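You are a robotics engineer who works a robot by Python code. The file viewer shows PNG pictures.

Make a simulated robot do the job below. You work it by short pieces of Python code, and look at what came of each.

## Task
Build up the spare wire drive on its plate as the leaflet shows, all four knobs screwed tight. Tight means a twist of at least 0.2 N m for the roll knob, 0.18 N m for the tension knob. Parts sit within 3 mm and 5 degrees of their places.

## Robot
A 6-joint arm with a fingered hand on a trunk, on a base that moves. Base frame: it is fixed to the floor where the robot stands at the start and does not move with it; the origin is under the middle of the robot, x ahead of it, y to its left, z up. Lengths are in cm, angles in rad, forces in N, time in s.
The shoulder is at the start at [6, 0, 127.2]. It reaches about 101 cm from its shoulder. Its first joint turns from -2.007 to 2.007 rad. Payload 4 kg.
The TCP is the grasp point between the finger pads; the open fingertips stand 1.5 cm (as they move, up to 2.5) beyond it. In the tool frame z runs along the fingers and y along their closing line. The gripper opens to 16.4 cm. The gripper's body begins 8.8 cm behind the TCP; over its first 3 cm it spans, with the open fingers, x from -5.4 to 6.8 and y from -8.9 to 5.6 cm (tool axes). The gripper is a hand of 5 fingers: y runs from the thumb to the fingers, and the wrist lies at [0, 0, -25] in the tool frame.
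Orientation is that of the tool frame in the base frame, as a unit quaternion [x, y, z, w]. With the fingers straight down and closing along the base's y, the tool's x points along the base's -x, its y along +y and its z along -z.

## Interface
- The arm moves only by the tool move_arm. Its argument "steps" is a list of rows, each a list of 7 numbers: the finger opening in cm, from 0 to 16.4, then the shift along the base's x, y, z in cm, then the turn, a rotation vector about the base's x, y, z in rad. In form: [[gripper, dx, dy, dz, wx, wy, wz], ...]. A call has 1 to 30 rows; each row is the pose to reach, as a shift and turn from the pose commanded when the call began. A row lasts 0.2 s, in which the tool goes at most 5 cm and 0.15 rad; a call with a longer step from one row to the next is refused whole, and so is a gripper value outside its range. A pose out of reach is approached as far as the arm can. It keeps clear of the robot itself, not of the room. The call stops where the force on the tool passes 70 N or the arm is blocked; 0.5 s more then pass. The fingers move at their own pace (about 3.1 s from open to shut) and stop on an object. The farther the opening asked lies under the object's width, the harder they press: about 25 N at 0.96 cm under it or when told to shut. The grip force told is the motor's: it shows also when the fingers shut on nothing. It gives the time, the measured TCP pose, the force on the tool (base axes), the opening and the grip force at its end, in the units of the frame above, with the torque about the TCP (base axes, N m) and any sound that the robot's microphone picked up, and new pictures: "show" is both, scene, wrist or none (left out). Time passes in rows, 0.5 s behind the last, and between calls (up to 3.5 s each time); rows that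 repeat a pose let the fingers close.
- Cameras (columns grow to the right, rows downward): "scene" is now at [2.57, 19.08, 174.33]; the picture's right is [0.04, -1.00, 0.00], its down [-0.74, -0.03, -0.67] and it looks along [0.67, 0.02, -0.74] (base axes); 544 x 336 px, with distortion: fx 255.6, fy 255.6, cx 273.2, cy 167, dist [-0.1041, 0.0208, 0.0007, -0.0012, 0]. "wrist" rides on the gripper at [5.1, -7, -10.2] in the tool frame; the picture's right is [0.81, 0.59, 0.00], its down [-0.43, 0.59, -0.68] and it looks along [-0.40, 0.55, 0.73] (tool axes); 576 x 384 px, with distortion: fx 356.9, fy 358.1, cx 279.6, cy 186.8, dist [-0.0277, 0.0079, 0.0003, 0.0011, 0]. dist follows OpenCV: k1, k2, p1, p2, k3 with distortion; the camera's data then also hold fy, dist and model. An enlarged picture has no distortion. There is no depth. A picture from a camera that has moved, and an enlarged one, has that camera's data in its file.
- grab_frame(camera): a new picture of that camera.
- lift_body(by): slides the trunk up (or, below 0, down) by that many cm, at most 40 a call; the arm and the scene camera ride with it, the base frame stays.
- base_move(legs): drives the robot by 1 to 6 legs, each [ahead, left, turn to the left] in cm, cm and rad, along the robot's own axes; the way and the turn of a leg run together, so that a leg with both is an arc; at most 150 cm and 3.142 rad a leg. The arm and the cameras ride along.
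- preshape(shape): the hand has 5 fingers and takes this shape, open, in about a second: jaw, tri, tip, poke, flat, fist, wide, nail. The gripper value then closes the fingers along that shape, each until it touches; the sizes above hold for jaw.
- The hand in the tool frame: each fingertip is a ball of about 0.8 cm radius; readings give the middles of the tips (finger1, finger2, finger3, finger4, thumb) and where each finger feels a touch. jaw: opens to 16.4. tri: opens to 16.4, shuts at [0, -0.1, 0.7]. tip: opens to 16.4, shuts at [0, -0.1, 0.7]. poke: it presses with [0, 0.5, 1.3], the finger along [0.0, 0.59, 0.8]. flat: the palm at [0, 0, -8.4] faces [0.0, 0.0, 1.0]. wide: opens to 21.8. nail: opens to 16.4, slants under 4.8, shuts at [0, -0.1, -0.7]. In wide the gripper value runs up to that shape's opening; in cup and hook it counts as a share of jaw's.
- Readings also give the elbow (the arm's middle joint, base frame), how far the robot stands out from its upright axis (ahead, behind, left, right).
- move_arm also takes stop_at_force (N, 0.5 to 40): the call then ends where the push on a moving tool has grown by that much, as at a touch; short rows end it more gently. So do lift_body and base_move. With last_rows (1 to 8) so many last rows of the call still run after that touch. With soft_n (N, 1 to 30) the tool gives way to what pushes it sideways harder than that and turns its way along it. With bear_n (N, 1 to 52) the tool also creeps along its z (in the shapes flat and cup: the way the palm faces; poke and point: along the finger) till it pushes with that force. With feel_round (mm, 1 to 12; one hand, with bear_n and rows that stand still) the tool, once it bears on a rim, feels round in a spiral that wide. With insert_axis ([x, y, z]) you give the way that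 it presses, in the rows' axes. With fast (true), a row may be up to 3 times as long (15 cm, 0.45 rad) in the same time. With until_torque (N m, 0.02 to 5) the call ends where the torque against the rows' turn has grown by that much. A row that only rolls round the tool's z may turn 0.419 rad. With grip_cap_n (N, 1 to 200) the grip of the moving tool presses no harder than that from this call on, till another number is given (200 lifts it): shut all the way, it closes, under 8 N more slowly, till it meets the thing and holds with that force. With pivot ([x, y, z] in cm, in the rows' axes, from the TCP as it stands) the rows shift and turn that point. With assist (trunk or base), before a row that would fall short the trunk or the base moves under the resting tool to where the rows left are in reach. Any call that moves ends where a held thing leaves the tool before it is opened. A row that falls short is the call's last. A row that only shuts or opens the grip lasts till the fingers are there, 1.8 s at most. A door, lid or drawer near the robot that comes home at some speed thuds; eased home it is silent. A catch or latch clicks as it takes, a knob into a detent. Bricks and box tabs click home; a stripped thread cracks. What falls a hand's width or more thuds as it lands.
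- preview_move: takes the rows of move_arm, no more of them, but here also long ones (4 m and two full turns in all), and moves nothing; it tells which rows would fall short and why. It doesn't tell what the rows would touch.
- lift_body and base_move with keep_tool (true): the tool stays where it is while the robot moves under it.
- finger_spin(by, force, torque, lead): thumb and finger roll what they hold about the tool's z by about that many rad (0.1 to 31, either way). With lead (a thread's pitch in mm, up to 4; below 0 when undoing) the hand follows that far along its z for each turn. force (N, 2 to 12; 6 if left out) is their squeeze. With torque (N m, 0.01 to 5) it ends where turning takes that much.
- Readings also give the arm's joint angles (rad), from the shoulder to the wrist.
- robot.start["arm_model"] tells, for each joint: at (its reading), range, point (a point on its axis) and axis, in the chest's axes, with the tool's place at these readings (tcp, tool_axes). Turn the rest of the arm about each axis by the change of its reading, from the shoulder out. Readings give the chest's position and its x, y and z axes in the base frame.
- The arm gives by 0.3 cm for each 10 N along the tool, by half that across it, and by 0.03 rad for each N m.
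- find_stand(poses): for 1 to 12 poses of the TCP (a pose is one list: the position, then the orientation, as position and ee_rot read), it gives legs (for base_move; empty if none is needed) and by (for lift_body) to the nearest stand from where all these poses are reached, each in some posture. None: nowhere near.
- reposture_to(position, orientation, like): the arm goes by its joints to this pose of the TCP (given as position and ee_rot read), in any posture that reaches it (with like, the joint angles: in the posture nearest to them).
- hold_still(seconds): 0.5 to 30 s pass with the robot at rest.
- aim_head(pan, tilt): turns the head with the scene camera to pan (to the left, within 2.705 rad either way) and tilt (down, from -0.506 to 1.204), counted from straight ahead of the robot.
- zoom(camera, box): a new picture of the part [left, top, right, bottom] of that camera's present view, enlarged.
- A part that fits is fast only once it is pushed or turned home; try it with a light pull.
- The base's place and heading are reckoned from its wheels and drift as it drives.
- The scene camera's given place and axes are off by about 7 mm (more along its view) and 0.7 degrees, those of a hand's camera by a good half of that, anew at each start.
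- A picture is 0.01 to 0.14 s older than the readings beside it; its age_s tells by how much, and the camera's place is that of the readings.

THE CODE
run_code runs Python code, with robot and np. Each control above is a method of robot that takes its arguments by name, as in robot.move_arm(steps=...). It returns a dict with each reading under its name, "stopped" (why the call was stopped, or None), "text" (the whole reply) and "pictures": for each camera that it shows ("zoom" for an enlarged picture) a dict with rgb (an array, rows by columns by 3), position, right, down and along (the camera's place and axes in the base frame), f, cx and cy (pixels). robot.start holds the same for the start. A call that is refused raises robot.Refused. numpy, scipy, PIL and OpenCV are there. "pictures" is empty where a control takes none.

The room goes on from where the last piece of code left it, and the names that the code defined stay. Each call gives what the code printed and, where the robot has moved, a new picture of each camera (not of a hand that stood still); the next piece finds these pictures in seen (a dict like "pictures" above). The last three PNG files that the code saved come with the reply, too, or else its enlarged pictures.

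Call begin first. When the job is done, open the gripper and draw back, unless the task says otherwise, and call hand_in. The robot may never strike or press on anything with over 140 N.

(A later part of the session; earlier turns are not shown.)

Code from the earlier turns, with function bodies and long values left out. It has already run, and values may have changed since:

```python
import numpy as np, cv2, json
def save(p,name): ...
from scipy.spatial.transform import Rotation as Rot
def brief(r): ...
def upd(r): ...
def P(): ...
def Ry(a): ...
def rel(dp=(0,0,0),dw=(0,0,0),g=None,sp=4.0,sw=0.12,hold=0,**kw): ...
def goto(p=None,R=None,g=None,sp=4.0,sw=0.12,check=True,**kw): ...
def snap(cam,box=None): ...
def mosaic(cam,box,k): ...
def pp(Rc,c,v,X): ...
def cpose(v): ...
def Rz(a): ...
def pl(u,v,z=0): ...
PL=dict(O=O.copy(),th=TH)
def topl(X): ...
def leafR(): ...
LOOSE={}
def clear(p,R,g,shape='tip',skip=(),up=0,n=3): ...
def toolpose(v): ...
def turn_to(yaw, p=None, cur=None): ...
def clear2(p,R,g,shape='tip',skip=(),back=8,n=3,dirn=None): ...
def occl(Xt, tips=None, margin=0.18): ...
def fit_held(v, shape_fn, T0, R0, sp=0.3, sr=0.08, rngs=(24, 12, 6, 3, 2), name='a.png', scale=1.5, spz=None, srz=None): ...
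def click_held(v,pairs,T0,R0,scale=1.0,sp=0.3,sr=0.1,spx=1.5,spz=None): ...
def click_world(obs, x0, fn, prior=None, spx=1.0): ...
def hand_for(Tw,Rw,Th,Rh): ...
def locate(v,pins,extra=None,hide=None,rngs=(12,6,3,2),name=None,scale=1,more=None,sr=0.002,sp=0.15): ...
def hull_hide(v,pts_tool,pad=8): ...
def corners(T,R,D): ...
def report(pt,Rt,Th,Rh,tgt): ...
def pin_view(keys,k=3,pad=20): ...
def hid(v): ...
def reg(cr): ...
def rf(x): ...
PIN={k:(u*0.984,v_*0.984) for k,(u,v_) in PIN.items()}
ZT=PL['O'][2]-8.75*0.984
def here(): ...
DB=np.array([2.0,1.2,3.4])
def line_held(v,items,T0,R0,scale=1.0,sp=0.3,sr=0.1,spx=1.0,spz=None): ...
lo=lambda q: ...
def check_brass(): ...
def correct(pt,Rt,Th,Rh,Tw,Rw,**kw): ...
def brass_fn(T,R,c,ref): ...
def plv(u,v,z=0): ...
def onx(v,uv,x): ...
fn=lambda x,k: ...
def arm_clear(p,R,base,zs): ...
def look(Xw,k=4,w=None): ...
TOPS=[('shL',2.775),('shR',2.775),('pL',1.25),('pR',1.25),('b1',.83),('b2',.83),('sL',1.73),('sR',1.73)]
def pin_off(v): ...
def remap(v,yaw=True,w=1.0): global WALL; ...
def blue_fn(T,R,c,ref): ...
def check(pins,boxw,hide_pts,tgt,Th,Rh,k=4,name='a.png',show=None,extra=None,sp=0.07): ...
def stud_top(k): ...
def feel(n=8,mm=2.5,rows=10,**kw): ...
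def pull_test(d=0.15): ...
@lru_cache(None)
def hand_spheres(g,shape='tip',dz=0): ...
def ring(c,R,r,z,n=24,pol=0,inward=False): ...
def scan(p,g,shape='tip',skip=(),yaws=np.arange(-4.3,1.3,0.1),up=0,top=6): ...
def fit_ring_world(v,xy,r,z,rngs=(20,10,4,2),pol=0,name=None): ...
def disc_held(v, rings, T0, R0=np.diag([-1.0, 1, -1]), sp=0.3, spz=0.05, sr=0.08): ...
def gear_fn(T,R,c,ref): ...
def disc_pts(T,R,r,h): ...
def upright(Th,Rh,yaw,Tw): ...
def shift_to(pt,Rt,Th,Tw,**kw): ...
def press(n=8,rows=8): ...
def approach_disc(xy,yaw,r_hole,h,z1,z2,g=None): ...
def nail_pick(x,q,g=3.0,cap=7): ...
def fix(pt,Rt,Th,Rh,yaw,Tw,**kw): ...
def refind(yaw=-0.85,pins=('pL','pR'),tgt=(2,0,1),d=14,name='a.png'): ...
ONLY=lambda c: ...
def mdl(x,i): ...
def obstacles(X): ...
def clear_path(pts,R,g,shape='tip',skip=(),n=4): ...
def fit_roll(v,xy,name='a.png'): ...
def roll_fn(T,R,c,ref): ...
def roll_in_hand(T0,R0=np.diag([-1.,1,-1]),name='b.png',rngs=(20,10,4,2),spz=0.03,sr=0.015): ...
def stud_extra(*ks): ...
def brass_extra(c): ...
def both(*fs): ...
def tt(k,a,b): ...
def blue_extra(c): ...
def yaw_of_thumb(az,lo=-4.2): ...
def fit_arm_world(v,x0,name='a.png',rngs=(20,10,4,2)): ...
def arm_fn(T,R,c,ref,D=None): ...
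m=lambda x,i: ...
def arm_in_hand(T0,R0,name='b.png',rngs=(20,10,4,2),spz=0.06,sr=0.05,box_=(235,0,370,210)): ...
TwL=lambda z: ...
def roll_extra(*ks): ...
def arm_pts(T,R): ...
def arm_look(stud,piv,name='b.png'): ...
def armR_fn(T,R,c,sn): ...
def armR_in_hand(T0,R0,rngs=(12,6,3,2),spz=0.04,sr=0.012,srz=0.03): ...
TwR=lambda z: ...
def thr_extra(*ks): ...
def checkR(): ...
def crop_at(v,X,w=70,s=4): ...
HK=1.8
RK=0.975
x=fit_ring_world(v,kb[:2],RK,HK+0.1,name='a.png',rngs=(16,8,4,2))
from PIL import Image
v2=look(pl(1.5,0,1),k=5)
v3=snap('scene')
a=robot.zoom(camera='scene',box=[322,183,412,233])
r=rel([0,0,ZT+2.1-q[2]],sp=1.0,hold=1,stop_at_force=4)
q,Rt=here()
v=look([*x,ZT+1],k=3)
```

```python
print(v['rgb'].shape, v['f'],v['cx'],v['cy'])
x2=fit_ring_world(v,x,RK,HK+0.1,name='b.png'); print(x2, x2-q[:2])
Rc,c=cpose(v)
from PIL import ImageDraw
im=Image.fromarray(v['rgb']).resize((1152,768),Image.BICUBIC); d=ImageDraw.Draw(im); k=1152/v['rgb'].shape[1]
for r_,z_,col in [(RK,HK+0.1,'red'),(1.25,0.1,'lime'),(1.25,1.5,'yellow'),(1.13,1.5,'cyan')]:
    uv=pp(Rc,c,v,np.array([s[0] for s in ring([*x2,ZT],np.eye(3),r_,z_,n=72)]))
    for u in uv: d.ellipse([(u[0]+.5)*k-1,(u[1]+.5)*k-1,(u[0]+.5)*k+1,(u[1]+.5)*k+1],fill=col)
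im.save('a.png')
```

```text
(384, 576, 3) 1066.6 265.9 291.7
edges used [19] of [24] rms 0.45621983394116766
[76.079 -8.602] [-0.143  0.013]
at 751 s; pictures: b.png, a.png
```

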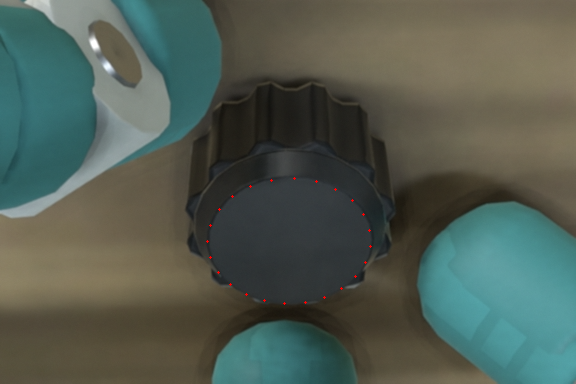

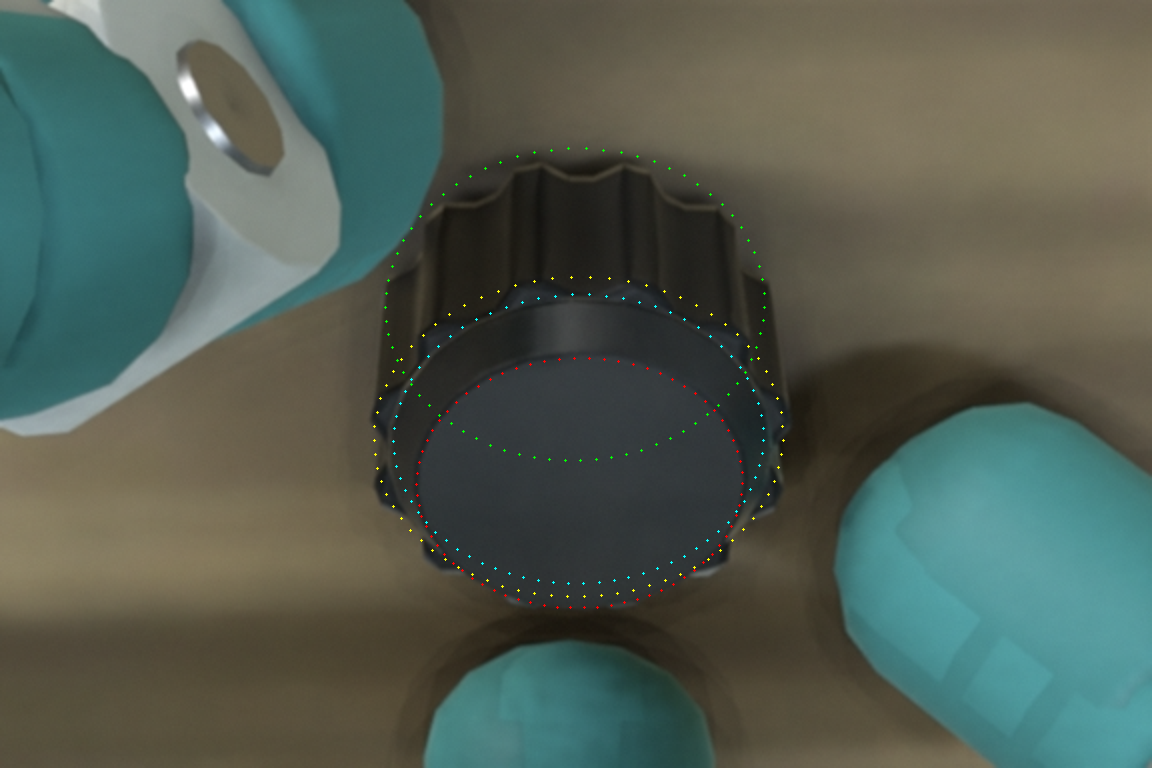

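```python
rel([*(x2-q[:2]),-0.2],hold=1)
q,Rt=here(); print(q,q[2]-ZT,x2-q[:2])
r=rel(g=0,hold=3,grip_cap_n=10); print(r['text'])
v=look([*x2,ZT+1],k=3); save(v,'a.png')
```

```text
[76.069 -8.732 83.96 ] 2.073834202262759 [0.011 0.13 ]
time_s: 753.4
position: [76.14, -8.74, 83.87]
ee_rot: [0.435, 0.9, -0.001, 0.001]
force: [-0.5, 0.7, -0.6]
mean force: [-0.02, -0.05, 0.19]
wrist_torque: [0.01, 0.03, 0.02]
width: 2.26
gripper_force: 7.0
shape: tip
fingertips: [[9.8, -3.25, 0.1], [1.16, 1.62, 0.64], [-1.05, 1.52, 0.6], [-9.97, -3.3, -0.02], [0.02, -1.72, 0.58]]
touch: [-, [0.78, 1.12, 0.67], [-0.66, 1.17, 0.63], -, [0.08, -1.16, 0.66]]
joint angles: [0.742, 1.026, 0.0, 1.604, 0.002, 0.508, -1.435]
elbow: [59.22, 7.74, 142.41]
joints allow a turn about the tool's z of: [4.363, -1.571]
trunk travel left (down, up): [-80.2, 18.8]
robot x, y, heading: [30.06, 30.12, -0.019]
stands out: [53.4, 33.1, 31.4, 48.7]
chest position: [30.13, 29.7, 127.41]
chest axes: [[0.9998, -0.0215, -0.0014], [0.0215, 0.9998, 0.0008], [0.0014, -0.0008, 1.0]]
head pan, tilt: [0.101, 1.0]
at 753 s; pictures: scene, wrist, a.png
```

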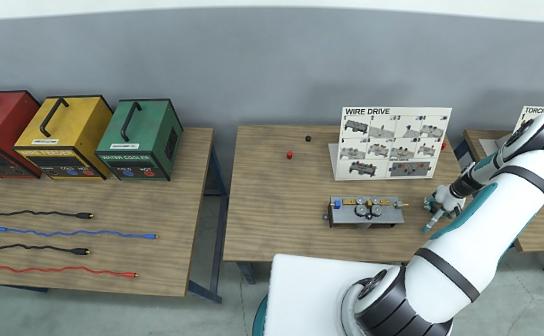

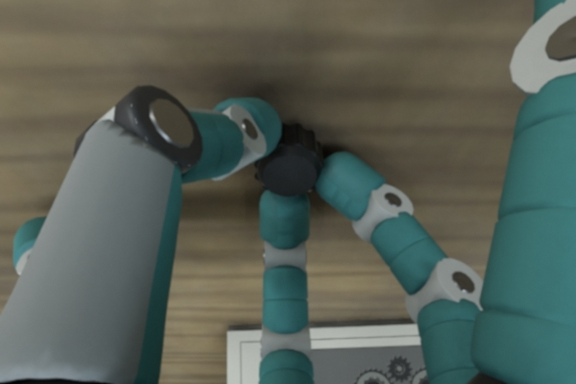

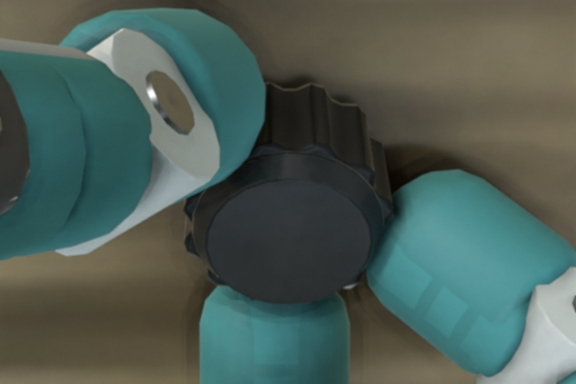

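```python
v0=v
r=upd(robot.finger_spin(by=0.4,force=6)); print(r['text'])
v=look([*x2,ZT+1],k=3); save(v,'a.png')
```

```text
time_s: 759.3
position: [76.16, -8.72, 83.82]
ee_rot: [0.606, 0.795, 0.001, 0.002]
force: [0.0, -0.6, 0.5]
mean force: [-0.06, 0.11, -0.13]
wrist_torque: [-0.02, -0.01, 0.03]
width: 3.23
gripper_force: 0.1
shape: tip
fingertips: [[11.11, -3.59, -0.95], [1.38, 1.93, 0.7], [-1.43, 1.88, 0.58], [-11.34, -3.67, -1.08], [0.08, -2.45, 0.65]]
joint angles: [0.744, 1.026, 0.0, 1.606, 0.007, 0.506, -1.04]
elbow: [59.09, 7.29, 142.49]
trunk travel left (down, up): [-80.2, 18.8]
robot x, y, heading: [30.06, 30.12, -0.019]
stands out: [53.6, 33.1, 31.4, 50.5]
chest position: [30.13, 29.7, 127.41]
chest axes: [[0.9998, -0.0215, -0.0014], [0.0215, 0.9998, 0.0008], [0.0014, -0.0008, 1.0]]
head pan, tilt: [0.101, 1.0]
fingers rolled: 0.401
strokes: 1
at 759 s; pictures: scene, wrist, a.png
```

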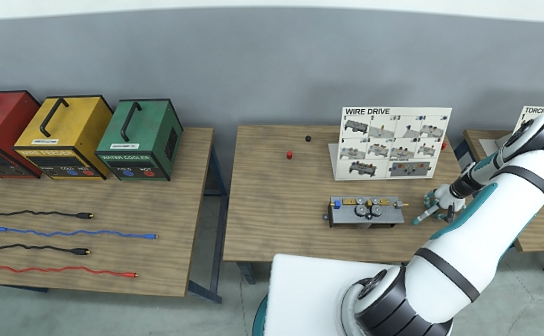

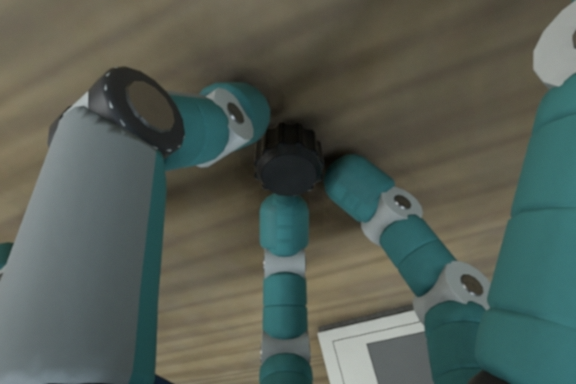

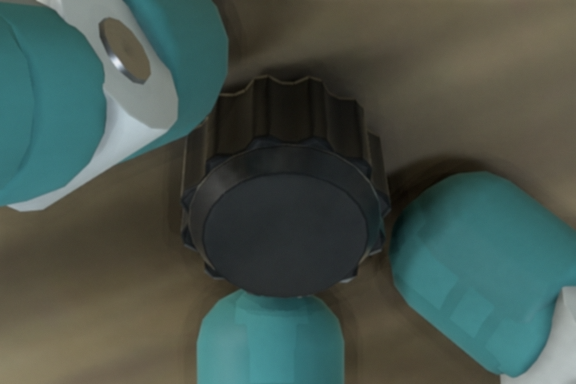

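```python
q,Rt=here(); x3=fit_ring_world(v,x2,RK,HK+0.1); print(q,q[2]-ZT,x3-q[:2])
off=Rt.apply([0,0.1,0])[:2]
rel([*(x3-off-q[:2]),ZT+2.5-q[2]],g=3.4,hold=1)
q,Rt=here(); print(q,q[2]-ZT,Rt.inv().apply([*(x3-q[:2]),0]))
r=rel(g=0,hold=4,grip_cap_n=10)
for k in ['position','mean force','width','gripper_force','fingertips','touch']: print(k,r.get(k))
v=look([*x3,ZT+1],k=3); save(v,'a.png')
```

```text
edges used [17] of [24] rms 0.34226501220745714
[76.114 -8.745 83.822] 1.9362362849114731 [-0.061  0.086]
[75.838 -8.534 84.44 ] 2.55395170522533 [-0.178  0.174  0.001]
position [75.94, -8.64, 84.53]
mean force [0.09, 0.0, 1.02]
width 2.11
gripper_force 4.8
fingertips [[10.0, -3.24, -0.09], [1.07, 1.39, 0.68], [-1.03, 1.39, 0.54], [-10.0, -3.14, -0.09], [0.02, -1.71, 0.6]]
touch [None, [0.71, 1.03, 1.02], [-0.86, 1.12, 0.94], None, [0.09, -1.28, 1.04]]
at 762 s; pictures: scene, wrist, a.png
```

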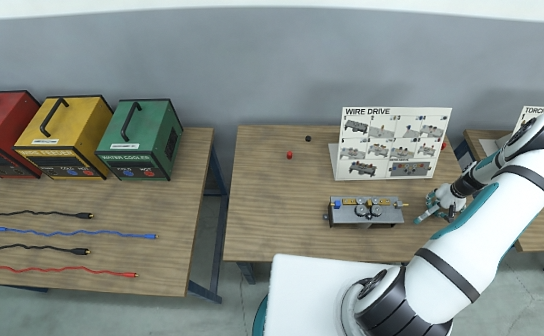

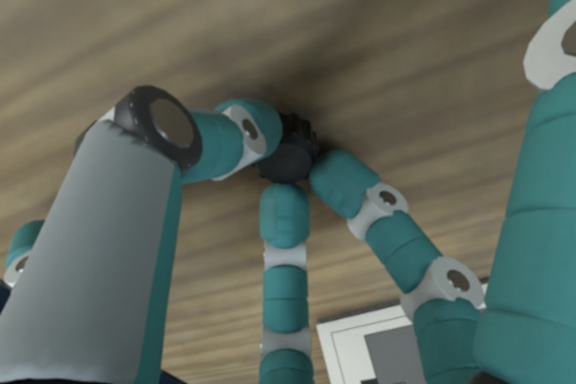

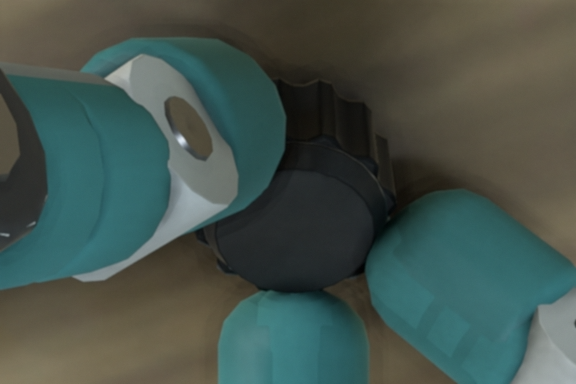

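```python
r=rel(g=3.6,hold=2); print(r['width'])
def sweepscan(k,zs,gs=(2.26,3.1),skip=(),yaws=np.arange(-4.6,1.4,0.1)):
    for y in yaws:
        c=min([clear(pl(*PIN[k],z),Ry(y),g,'tip',skip,n=1)[0] for z in zs for g in gs]); print(round(y,2),c,end=' | ')
    print()
sweepscan('shR',[3.95],skip=('blkR','rollR','gearR'))
```

```text
3.55
@lru_cache(None)
-4.6 (0.08, 'outlet', 'f1') | -4.5 (0.33, 'boltR', 'th') | -4.4 (0.41, 'boltR', 'th') | -4.3 (0.39, 'brass', 'th') | -4.2 (0.14, 'brass', 'th') | -4.1 (-0.09, 'brass', 'th') | -4.0 (-0.27, 'brass', 'th') | -3.9 (-0.45, 'brass', 'th') | -3.8 (-0.61, 'brass', 'th') | -3.7 (-0.67, 'brass', 'th') | -3.6 (-0.71, 'brass', 'th') | -3.5 (-0.82, 'brass', 'th') | -3.4 (-0.69, 'brass', 'th') | -3.3 (-0.53, 'brass', 'th') | -3.2 (-0.29, 'brass', 'th') | -3.1 (-0.03, 'brass', 'th') | -3.0 (0.21, 'brass', 'th') | -2.9 (0.41, 'brass', 'th') | -2.8 (0.61, 'brass', 'th') | -2.7 (0.54, 'rollerR', 'f2') | -2.6 (0.48, 'rollerR', 'f2') | -2.5 (0.45, 'rollerR', 'f2') | -2.4 (0.45, 'rollerR', 'f2') | -2.3 (0.37, 'boltR', 'f2') | -2.2 (0.3, 'boltR', 'f2') | -2.1 (0.29, 'boltR', 'f2') | -2.0 (0.32, 'boltR', 'f2') | -1.9 (0.39, 'boltR', 'f2') | -1.8 (0.42, 'brass', 'f2') | -1.7 (0.17, 'brass', 'f2') | -1.6 (-0.06, 'brass', 'f2') | -1.5 (-0.25, 'brass', 'f2') | -1.4 (-0.43, 'brass', 'f2') | -1.3 (-0.6, 'brass', 'f2') | -1.2 (-0.67, 'brass', 'f2') | -1.1 (-0.69, 'brass', 'f2') | -1.0 (-0.8, 'brass', 'f2') | -0.9 (-0.72, 'brass', 'f2') | -0.8 (-0.56, 'brass', 'f2') | -0.7 (-0.32, 'brass', 'f2') | -0.6 (-0.06, 'brass', 'f2') | -0.5 (0.18, 'brass', 'f2') | -0.4 (0.07, 'brass', 'f3') | -0.3 (-0.15, 'brass', 'f3') | -0.2 (-0.32, 'brass', 'f3') | -0.1 (-0.51, 'brass', 'f3') | -0.0 (-0.65, 'brass', 'f3') | 0.1 (-0.67, 'brass', 'f3') | 0.2 (-0.74, 'brass',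 'f3') | 0.3 (-0.85, 'brass', 'f3') | 0.4 (-0.66, 'brass', 'f3') | 0.5 (-0.46, 'brass', 'f3') | 0.6 (-0.21, 'brass', 'f3') | 0.7 (0.05, 'brass', 'f3') | 0.8 (0.28, 'brass', 'f3') | 0.9 (0.47, 'brass', 'f3') | 1.0 (0.61, 'rollerR', 'th') | 1.1 (0.52, 'rollerR', 'th') | 1.2 (0.47, 'rollerR', 'th') | 1.3 (0.45, 'rollerR', 'th') |
at 764 s; pictures: scene, wrist
```

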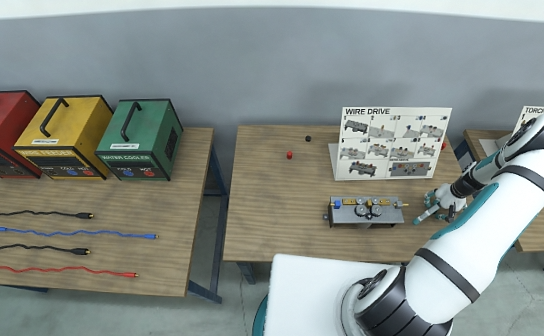

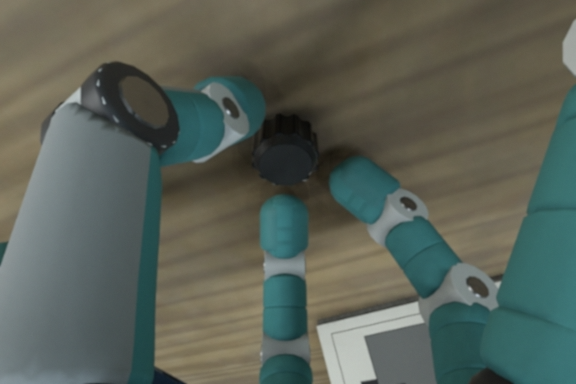

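```python
v=look([*x3,ZT+1],k=3); q,Rt=here(); x3=fit_ring_world(v,x3,RK,HK+0.1); 
off=Rt.apply([0,0.05,0])[:2]; print(q,q[2]-ZT,x3-off-q[:2])
rel([*(x3-off-q[:2]),ZT+2.02-q[2]],hold=1)
q,Rt=here(); print(q,q[2]-ZT,Rt.inv().apply([*(x3-q[:2]),0]))
v=look([*x3,ZT+1],k=3); x3=fit_ring_world(v,x3,RK,HK+0.1); pt,Rt=toolpose(v); print(Rt.inv().apply([*(x3-pt[:2]),0]))
r=rel(g=0,hold=5,grip_cap_n=12)
for k in ['position','mean force','width','gripper_force','fingertips','touch']: print(k,r.get(k))
q,Rt=here(); zg=q[2]-ZT; print(zg)
r=rel([0,0,4],sp=1.0,hold=2)
for k in ['position','mean force','width','gripper_force','fingertips','touch']: print(k,r.get(k))
q,Rt=here(); v=look(q+Rt.apply([0,0,1.0]),k=4); save(v,'a.png'); vk=v
```

```text
edges used [15] of [24] rms 0.3738809712751999
[75.962 -8.634 84.434] 2.5478695822589543 [-0.103  0.037]
[75.822 -8.465 83.85 ] 1.9635539254815342 [-0.137  0.05   0.001]
edges used [12] of [24] rms 0.30702838084292877
[-0.138  0.055  0.001]
position [75.72, -8.47, 83.77]
mean force [0.13, -0.22, 0.06]
width 1.87
gripper_force 8.3
fingertips [[9.36, -3.11, 0.3], [1.06, 1.46, 0.73], [-1.23, 1.63, 0.64], [-9.32, -3.02, 0.4], [-0.04, -1.7, 0.68]]
touch [None, [0.74, 1.14, 0.66], [-0.89, 1.12, 0.77], None, [0.03, -1.21, 0.75]]
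1.956420466021882
position [75.78, -8.68, 87.93]
mean force [-0.22, 0.09, 0.31]
width 1.91
gripper_force 8.5
fingertips [[8.96, -2.91, 0.51], [1.06, 1.46, 0.73], [-1.23, 1.63, 0.64], [-8.98, -2.89, 0.49], [-0.04, -1.7, 0.68]]
touch [None, [0.7, 1.09, 0.65], [-0.91, 1.12, 0.73], None, [0.13, -1.21, 0.66]]
at 768 s; pictures: scene, wrist, a.png
```

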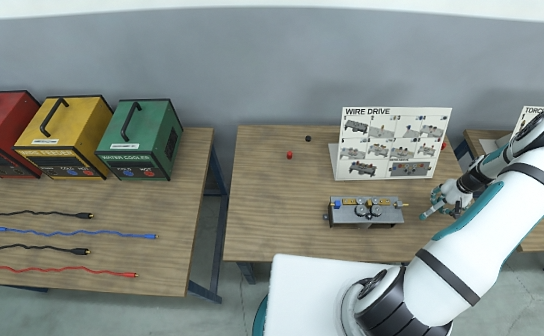

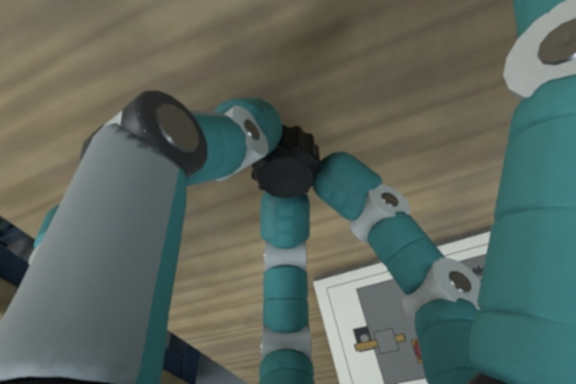

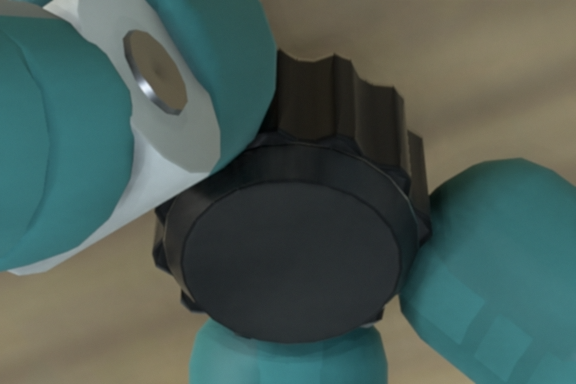

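```python
R0=np.diag([-1.,1,-1])
def knob_fn(T,R,c,ref): return ring(T,R,RK,HK,n=48)
v=look(q+Rt.apply([0,0,0.6]),k=5)
Th,Rh=fit_held(v,knob_fn,np.array([-0.1,0.05,zg-0.1]),R0,sp=0.3,spz=0.1,sr=0.1,srz=0.001,rngs=(14,6,3,2),name='a.png',scale=2)
print(Th, Rh[:,2], 'top',Th+Rh[:,2]*HK)
# same fit on the earlier bench picture for reference
T2_,R2_=fit_held(v0,knob_fn,np.array([0,0.1,1.9]),R0,sp=0.3,spz=0.1,sr=0.1,srz=0.001,rngs=(14,6,3,2),name='b.png',scale=2); print(T2_,R2_[:,2])
```

```text
edges used [28] of [47] rms 0.3986179877855302
held dx [ 0.158 -0.079 -0.11  -0.003  0.037  0.   ] sd [0.019 0.022 0.025 0.004 0.005 0.001]
[ 0.058 -0.029  1.746] [-0.037 -0.003 -0.999] top [-0.01  -0.034 -0.052]
edges used [29] of [43] rms 0.2837286045217487
held dx [ 0.06  -0.033 -0.033 -0.002 -0.018 -0.   ] sd [0.022 0.032 0.029 0.009 0.008 0.001]
[0.06  0.067 1.867] [ 0.018 -0.002 -1.   ]
at 768 s; pictures: a.png, b.png
```

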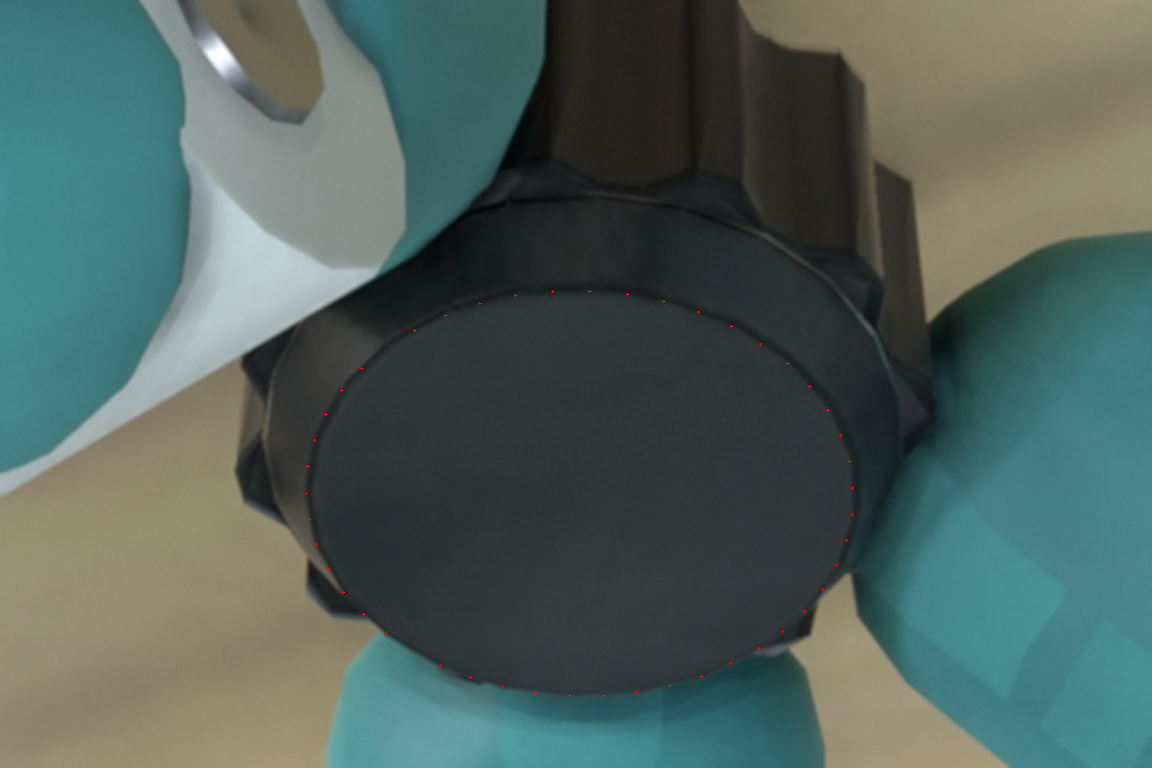

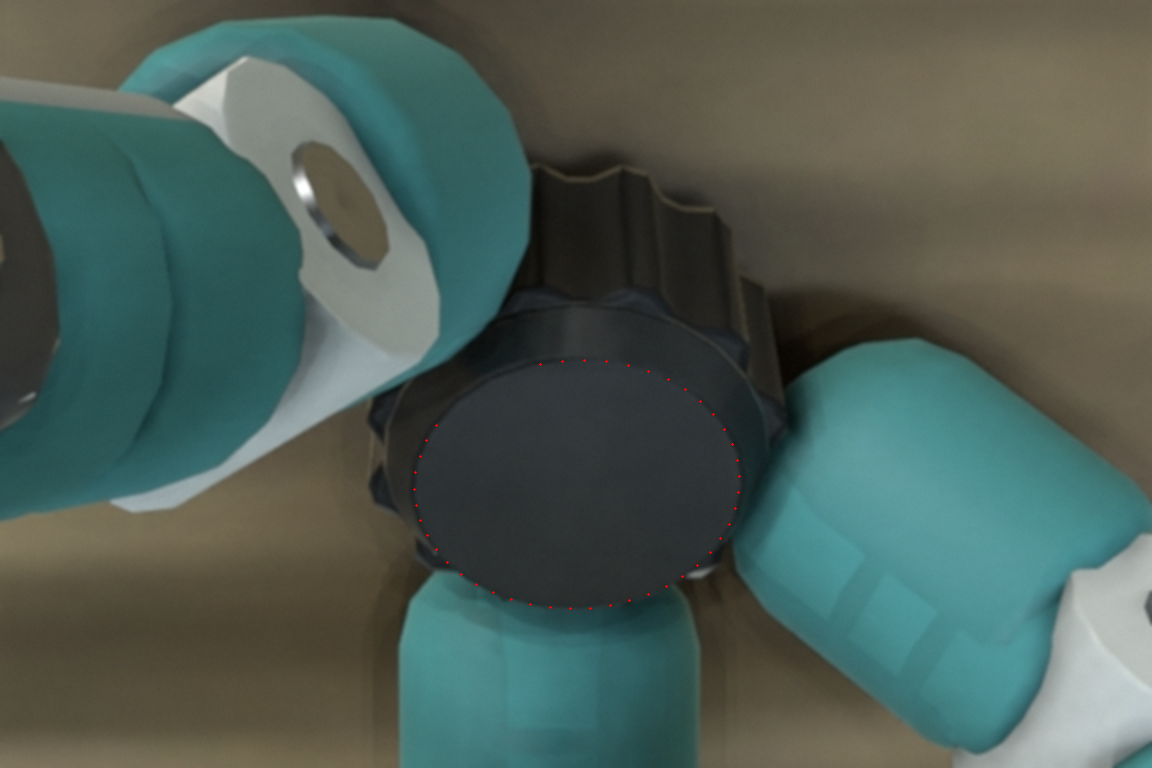

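```python
r=rel([0,0,-3.5],sp=1.0)
r=rel([0,0,-0.8],sp=0.2,stop_at_force=2); brief(r)
r=upd(robot.move_arm(steps=[[0,0,0,0,0,0,0]]*6,bear_n=4)); print(r['mean force'],r['position'][2]-ZT,r['touch'])
q,Rt=here(); v=look(q+Rt.apply([0,0,0.6]),k=5)
Th,Rh=fit_held(v,knob_fn,Th,R0,sp=0.3,spz=0.1,sr=0.1,srz=0.001,rngs=(14,6,3,2),name='a.png',scale=2); print(Th, Rh[:,2], 'top',Th+Rh[:,2]*HK)
r=rel([0,0,3],sp=1.0,hold=1)
q,Rt=here(); v=look(q+Rt.apply([0,0,0.6]),k=5)
Th,Rh=fit_held(v,knob_fn,Th,R0,sp=0.3,spz=0.1,sr=0.1,srz=0.001,rngs=(14,6,3,2),name='b.png',scale=2); print(Th, Rh[:,2], 'top',Th+Rh[:,2]*HK); print(r['touch'],r['gripper_force'],r['width'])
```

```text
STOPPED stopped in row 4: the force on the tool changed by as much as was asked; the commanded pose now lies on the row's line, as far along as the tool got
{'stopped': "stopped in row 4: the force on the tool changed by as much as was asked; the commanded pose now lies on the row's line, as far along as the tool got", 'time_s': 770.3, 'position': [75.93, -8.79, 83.82], 'ee_rot': [0.606, 0.795, 0.0, 0.002], 'force': [-0.4, -0.6, 0.3], 'wrist_torque': [0.0, 0.0, 0.0], 'width': 1.94, 'gripper_force': 10.4, 'joint angles': [0.745, 1.025, 0.0, 1.609, 0.007, 0.501, -1.042]}
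[0.01, -0.31, 3.03] 1.8937783694300094 [None, [0.84, 1.17, 0.59], [-0.8, 1.06, 0.68], None, [0.17, -1.24, 0.69]]
edges used [29] of [48] rms 0.4418693701678739
held dx [ 0.003 -0.016 -0.085 -0.001  0.02   0.   ] sd [0.016 0.021 0.022 0.004 0.004 0.001]
[ 0.06  -0.045  1.661] [-0.02  -0.001 -1.   ] top [ 0.023 -0.047 -0.138]
edges used [29] of [48] rms 0.41524320331484166
held dx [ 0.02   0.01   0.035 -0.017  0.035  0.   ] sd [0.015 0.02  0.02  0.005 0.004 0.001]
[ 0.08  -0.035  1.697] [-0.035 -0.017 -0.999] top [ 0.016 -0.066 -0.102]
[None, [0.67, 1.07, 0.67], [-0.86, 1.13, 0.65], None, [0.05, -1.2, 0.7]] 12.6 1.9
at 773 s; pictures: scene, wrist, a.png, b.png
```

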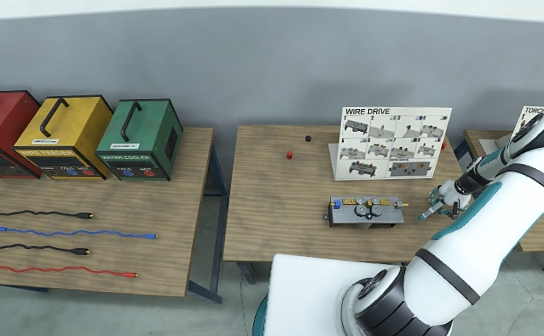

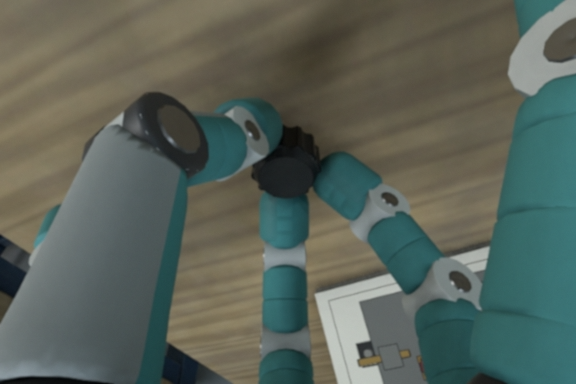

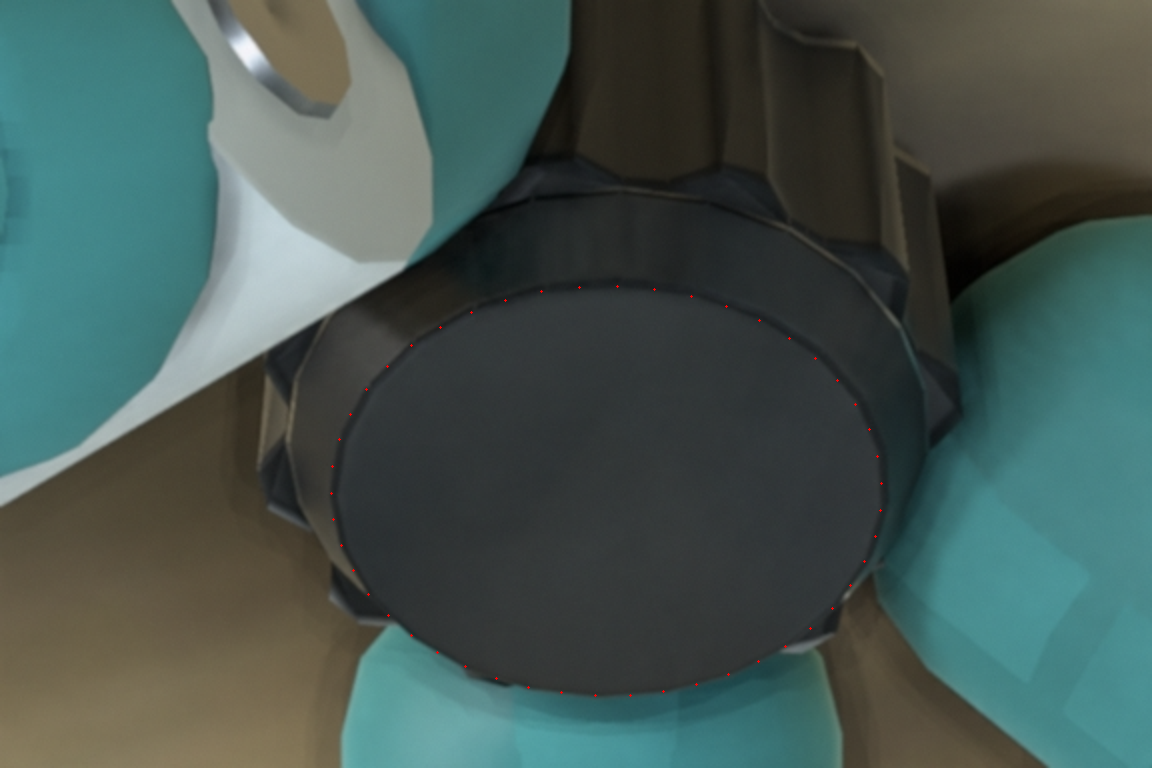

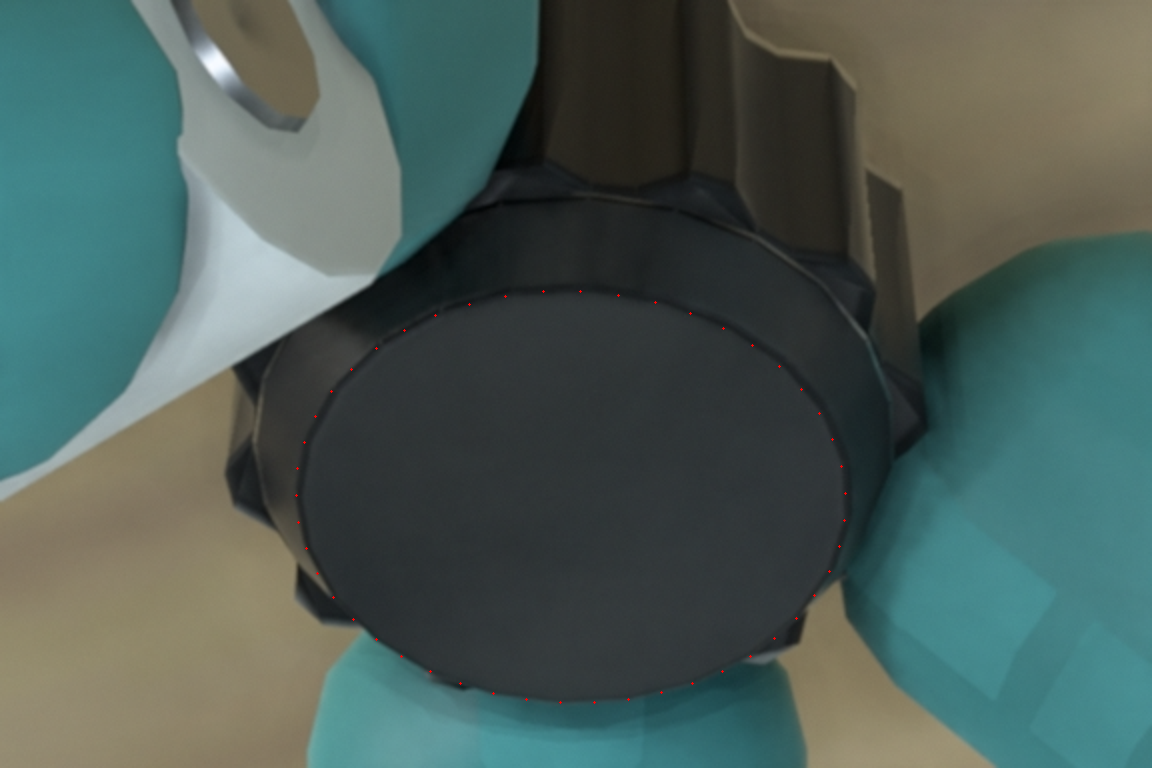

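```python
Th=np.array([0.02,-0.015,1.75]); Rh=Rot.from_rotvec([-0.008,0.018,0]).as_matrix()@R0; print(Rh[:,2])
LOOSE.pop('blkR')
p,R=upright(Th,Rh,-1.8,pl(*PIN['shR'],5.2))
r=goto([*P()[:2],p[2]+3],sp=3)
print(clear_path([P(),p+[0,0,3],p],R,2.0,'tip',()))
r=goto(p+[0,0,3],R,sp=3); r=goto(p,R,sp=1.5,hold=1); brief(r)
v=look(pl(0.5,-1,3.2),k=2.2); save(v,'a.png')
```

```text
[-0.018 -0.008 -1.   ]
[(2.42, 'brass', 'f2'), (2.96, 'shR', 'f2'), (3.25, 'boltR', 'f2'), (3.42, 'rollR', 'f2')]
{'stopped': None, 'time_s': 778.3, 'position': [70.19, 17.88, 97.6], 'ee_rot': [0.785, 0.619, -0.008, 0.004], 'force': [0.7, 0.1, -0.8], 'wrist_torque': [-0.01, 0.02, -0.05], 'width': 2.0, 'gripper_force': 10.6, 'joint angles': [0.3, 0.396, 0.0, 2.354, -0.044, 0.393, -0.045]}
at 778 s; pictures: scene, wrist, a.png
```

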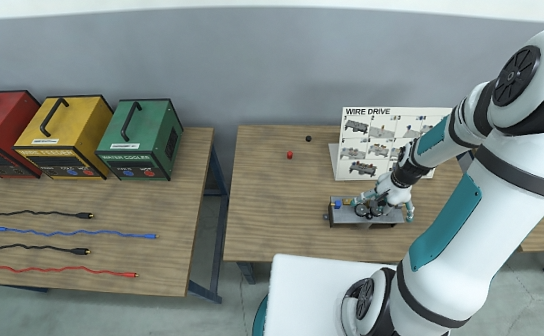

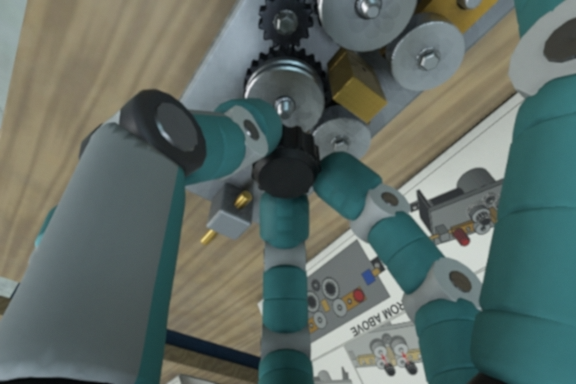

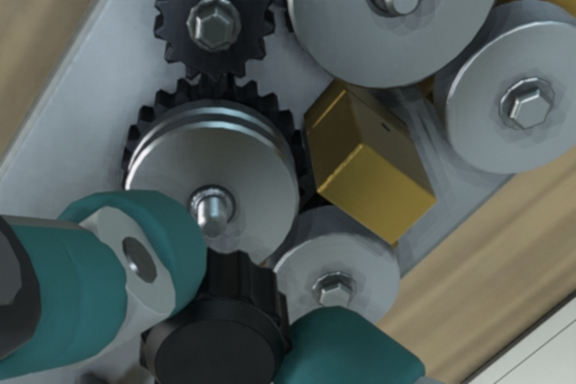

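```python
def kpts(Th,Rh,r=1.28,h=HK): return disc_pts(Th,Rh,r,h)
ex=both(stud_extra('shL','shR'),brass_extra,roll_extra('shL'))
pt,Rt,v=check([],[235,0,400,150],kpts(Th,Rh),np.array(PIN['shR']),Th,Rh,k=4,extra=ex,sp=0.1)
```

```text
edges used [43] of [86] rms 0.3746590165880842
locate dx [ 0.014  0.027  0.092 -0.001  0.    -0.   ] sd [0.011 0.008 0.014 0.002 0.002 0.001]
part at (plate axes) [-0.037 -2.571  5.402] off [-0.037  0.135] rot [ 0.002 -0.005 -1.891]
at 778 s; pictures: a.png
```

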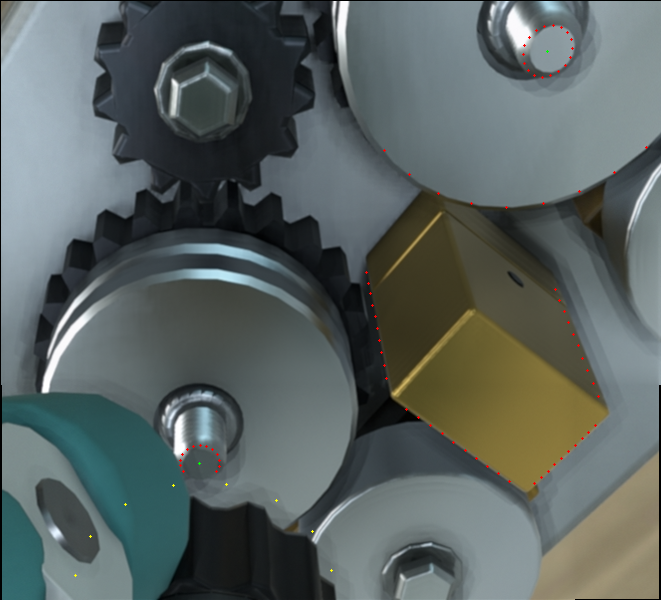

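```python
r=shift_to(pt,Rt,Th,pl(*PIN['shR'],3.25),sp=0.8,hold=1); brief(r)
pt,Rt,v=check([],[240,20,420,190],kpts(Th,Rh),np.array(PIN['shR']),Th,Rh,k=4,extra=ex,sp=0.1)
```

```text
{'stopped': None, 'time_s': 779.3, 'position': [70.14, 17.64, 95.18], 'ee_rot': [0.786, 0.619, -0.007, 0.005], 'force': [0.1, -0.9, -0.7], 'wrist_torque': [-0.03, -0.03, 0.03], 'width': 2.0, 'gripper_force': 8.4, 'joint angles': [0.309, 0.464, 0.0, 2.34, -0.049, 0.337, -0.047]}
edges used [26] of [73] rms 0.43974208586867464
locate dx [-0.055 -0.04  -0.207 -0.001 -0.    -0.001] sd [0.012 0.007 0.02  0.002 0.002 0.002]
part at (plate axes) [ 0.001 -2.963  2.941] off [ 0.001 -0.257] rot [ 0.007 -0.006 -1.894]
at 779 s; pictures: scene, wrist, a.png
```

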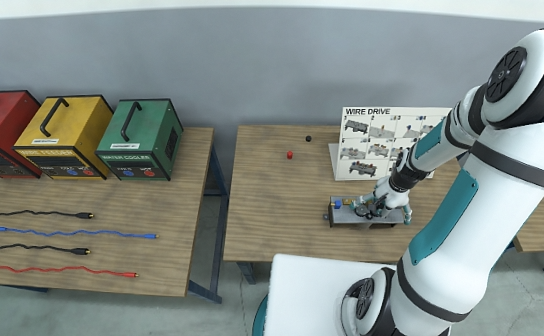

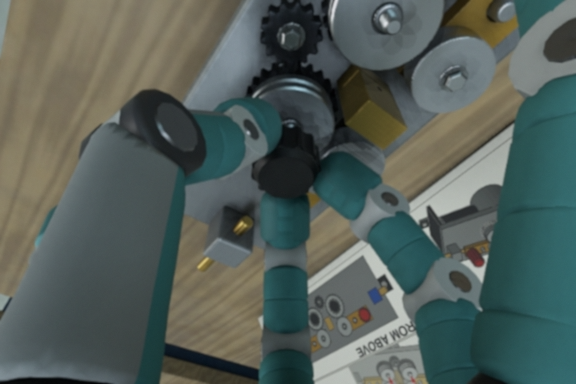

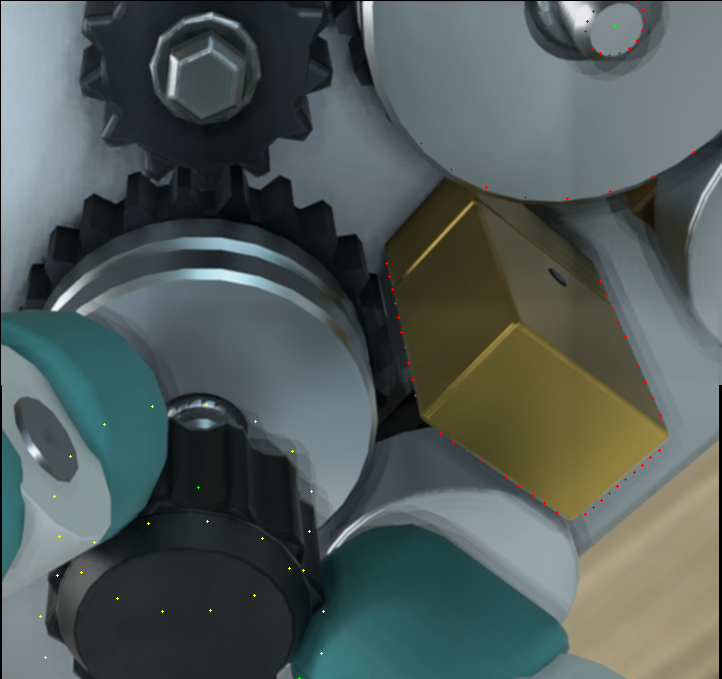

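```python
def ring_extra(u,vv,r,z,n=24): return lambda c: ring(pl(u,vv,0),np.eye(3),r,z,n=n)
def brass_top(c):
    out=[]; R=Rz(PL['th']); a,b=DB[0]/2-0.01,DB[1]/2-0.01
    for t in np.linspace(-0.8,0.8,7):
        for sg in(1,-1):
            out.append((pl(1.897+t*a,sg*b,3.39),R@[1,0,0],R@[0,sg,0],0)); out.append((pl(1.897+sg*a,t*b,3.39),R@[0,1,0],R@[sg,0,0],0))
    return out
print(DB)
v=mosaic('wrist',[240,0,520,190],4)
ex2=both(stud_extra('shL'),brass_top,roll_extra('shL'),ring_extra(3.452,2.704,1.48,1.98))
pt,Rt=locate(v,[],extra=ex2,hide=hull_hide(v,kpts(Th,Rh)),name='a.png',sp=0.1,rngs=(10,6,3,2),more=lambda pt,Rt:[([pl(*PIN[k],z) for k,z in TOPS],'lime'),([s[0] for s in ring(pl(*PIN['shR'],0),np.eye(3),1.775,1.97,n=48)],'yellow')]); report(pt,Rt,Th,Rh,np.array(PIN['shR'])); print(toolpose(v)[0],P())
```

```text
[2.  1.2 3.4]
edges used [15] of [77] rms 0.39557724120026844
locate dx [-0.017  0.02  -0.049  0.     0.     0.   ] sd [0.011 0.007 0.025 0.002 0.002 0.002]
part at (plate axes) [ 0.043 -2.905  3.099] off [ 0.043 -0.199] rot [ 0.007 -0.005 -1.892]
[70.368 17.623 95.395] [70.14 17.64 95.18]
at 779 s; pictures: a.png
```

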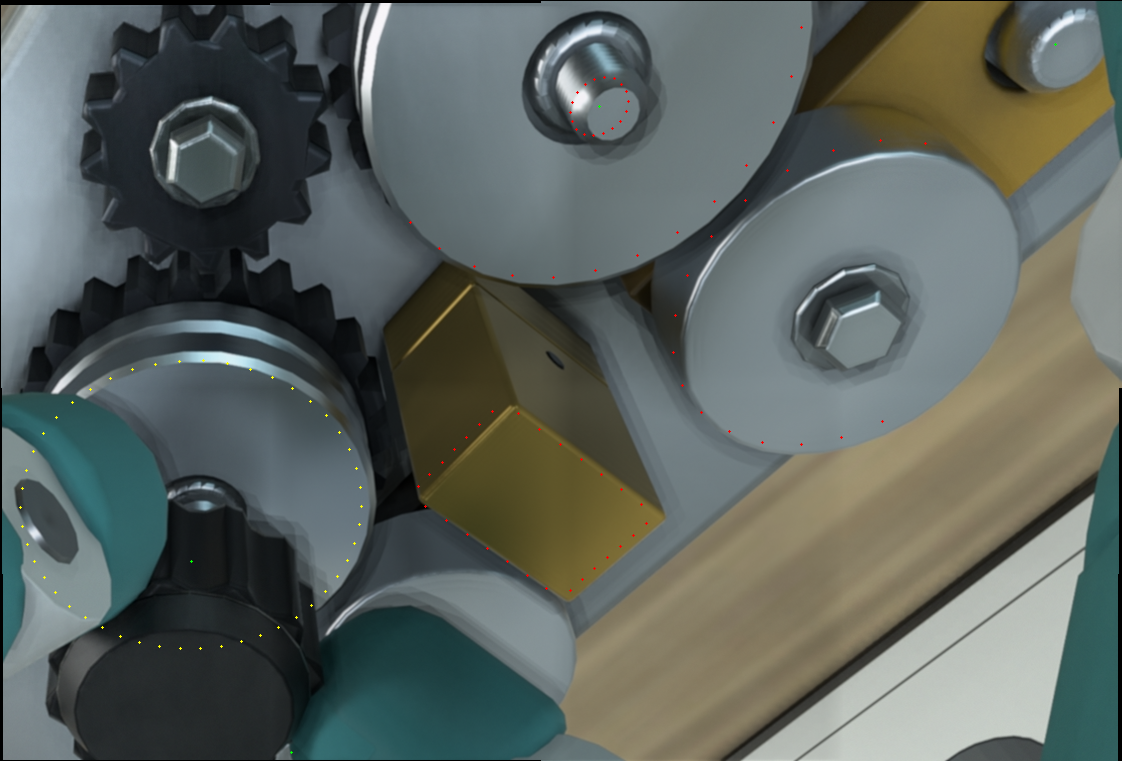

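```python
v.pop('cp',None); v.pop('tp',None)
pt,Rt=locate(v,[],extra=ex2,hide=hull_hide(v,kpts(Th,Rh)),name='a.png',sp=0.15,rngs=(22,14,8,4,2),more=lambda pt,Rt:[([pl(*PIN[k],z) for k,z in TOPS],'lime'),([s[0] for s in ring(pl(*PIN['shR'],0),np.eye(3),1.775,1.97,n=48)],'yellow')]); report(pt,Rt,Th,Rh,np.array(PIN['shR'])); print(pt,toolpose(v)[0],P())
```

```text
edges used [30] of [77] rms 0.5446186084587156
locate dx [-0.126  0.023  0.002 -0.002  0.001  0.005] sd [0.009 0.006 0.013 0.002 0.002 0.001]
part at (plate axes) [-0.067 -2.896  3.151] off [-0.067 -0.19 ] rot [ 0.005 -0.006 -1.888]
[70.242 17.645 95.397] [70.368 17.623 95.395] [70.14 17.64 95.18]
at 779 s; pictures: a.png
```

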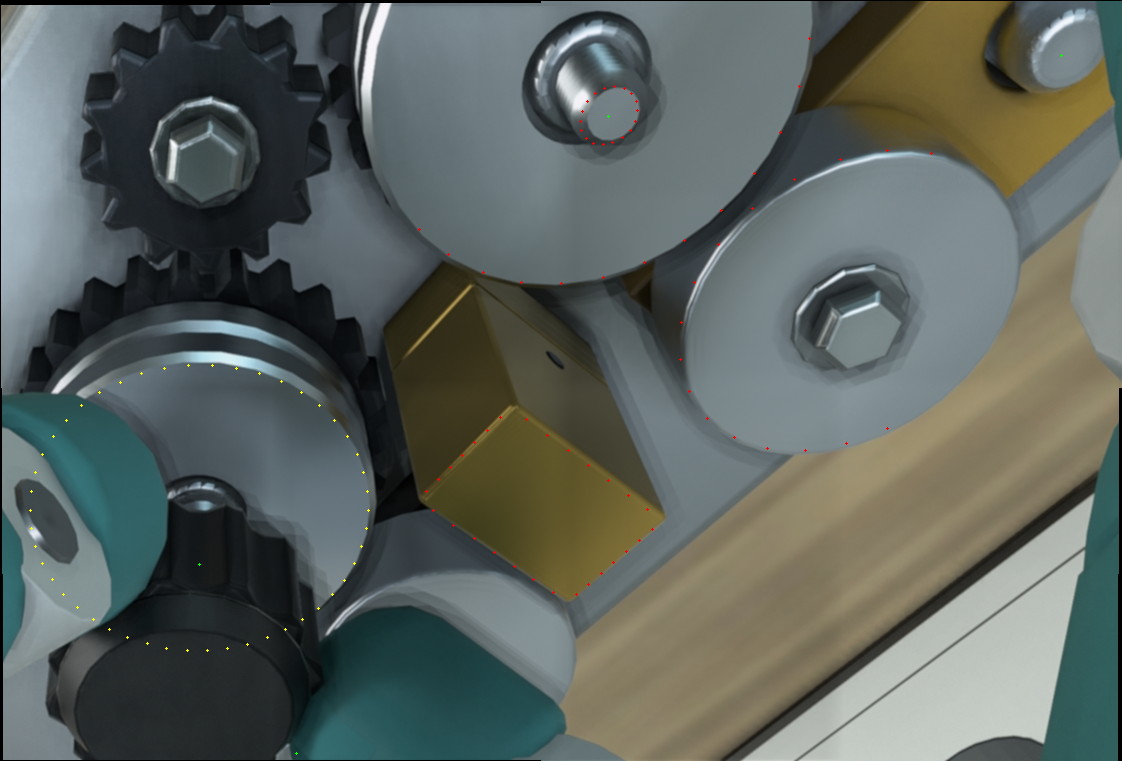

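```python
def kloc(k,ex,box,Th,Rh,r=1.28,h=HK,name='a.png',kk=4,sp=0.15):
    v=mosaic('wrist',box,kk)
    pt,Rt=locate(v,[],extra=ex,hide=hull_hide(v,kpts(Th,Rh,r,h)),name=name,sp=sp,rngs=(22,14,8,4,2),more=lambda pt,Rt:[([pl(*PIN[k],z) for k,z in TOPS],'lime'),([pt+Rt.apply(Th)],'yellow')])
    q,rv=report(pt,Rt,Th,Rh,np.array(PIN[k])); print('  readings',topl(toolpose(v)[0]+Rt.apply(Th)),topl(P()+Rt.apply(Th))); return pt,Rt,v,q
ex2=both(stud_extra('shL'),brass_top,roll_extra('shL'),ring_extra(3.452,2.704,1.48,1.98),ring_extra(0,-2.706,1.765,2.0,36))
r=rel(plv(0.067,0.19,0),hold=2)
pt,Rt,v,qk=kloc('shR',ex2,[240,0,520,190],Th,Rh)
```

```text
edges used [46] of [93] rms 0.6712646948501668
locate dx [-0.024  0.057  0.214 -0.002  0.001  0.005] sd [0.009 0.005 0.015 0.002 0.002 0.001]
part at (plate axes) [ 0.039 -2.668  3.225] off [0.039 0.038] rot [ 0.003 -0.005 -1.888]
  readings [ 0.058 -2.726  3.011] [ 0.084 -2.714  3.214]
at 780 s; pictures: scene, wrist, a.png
```

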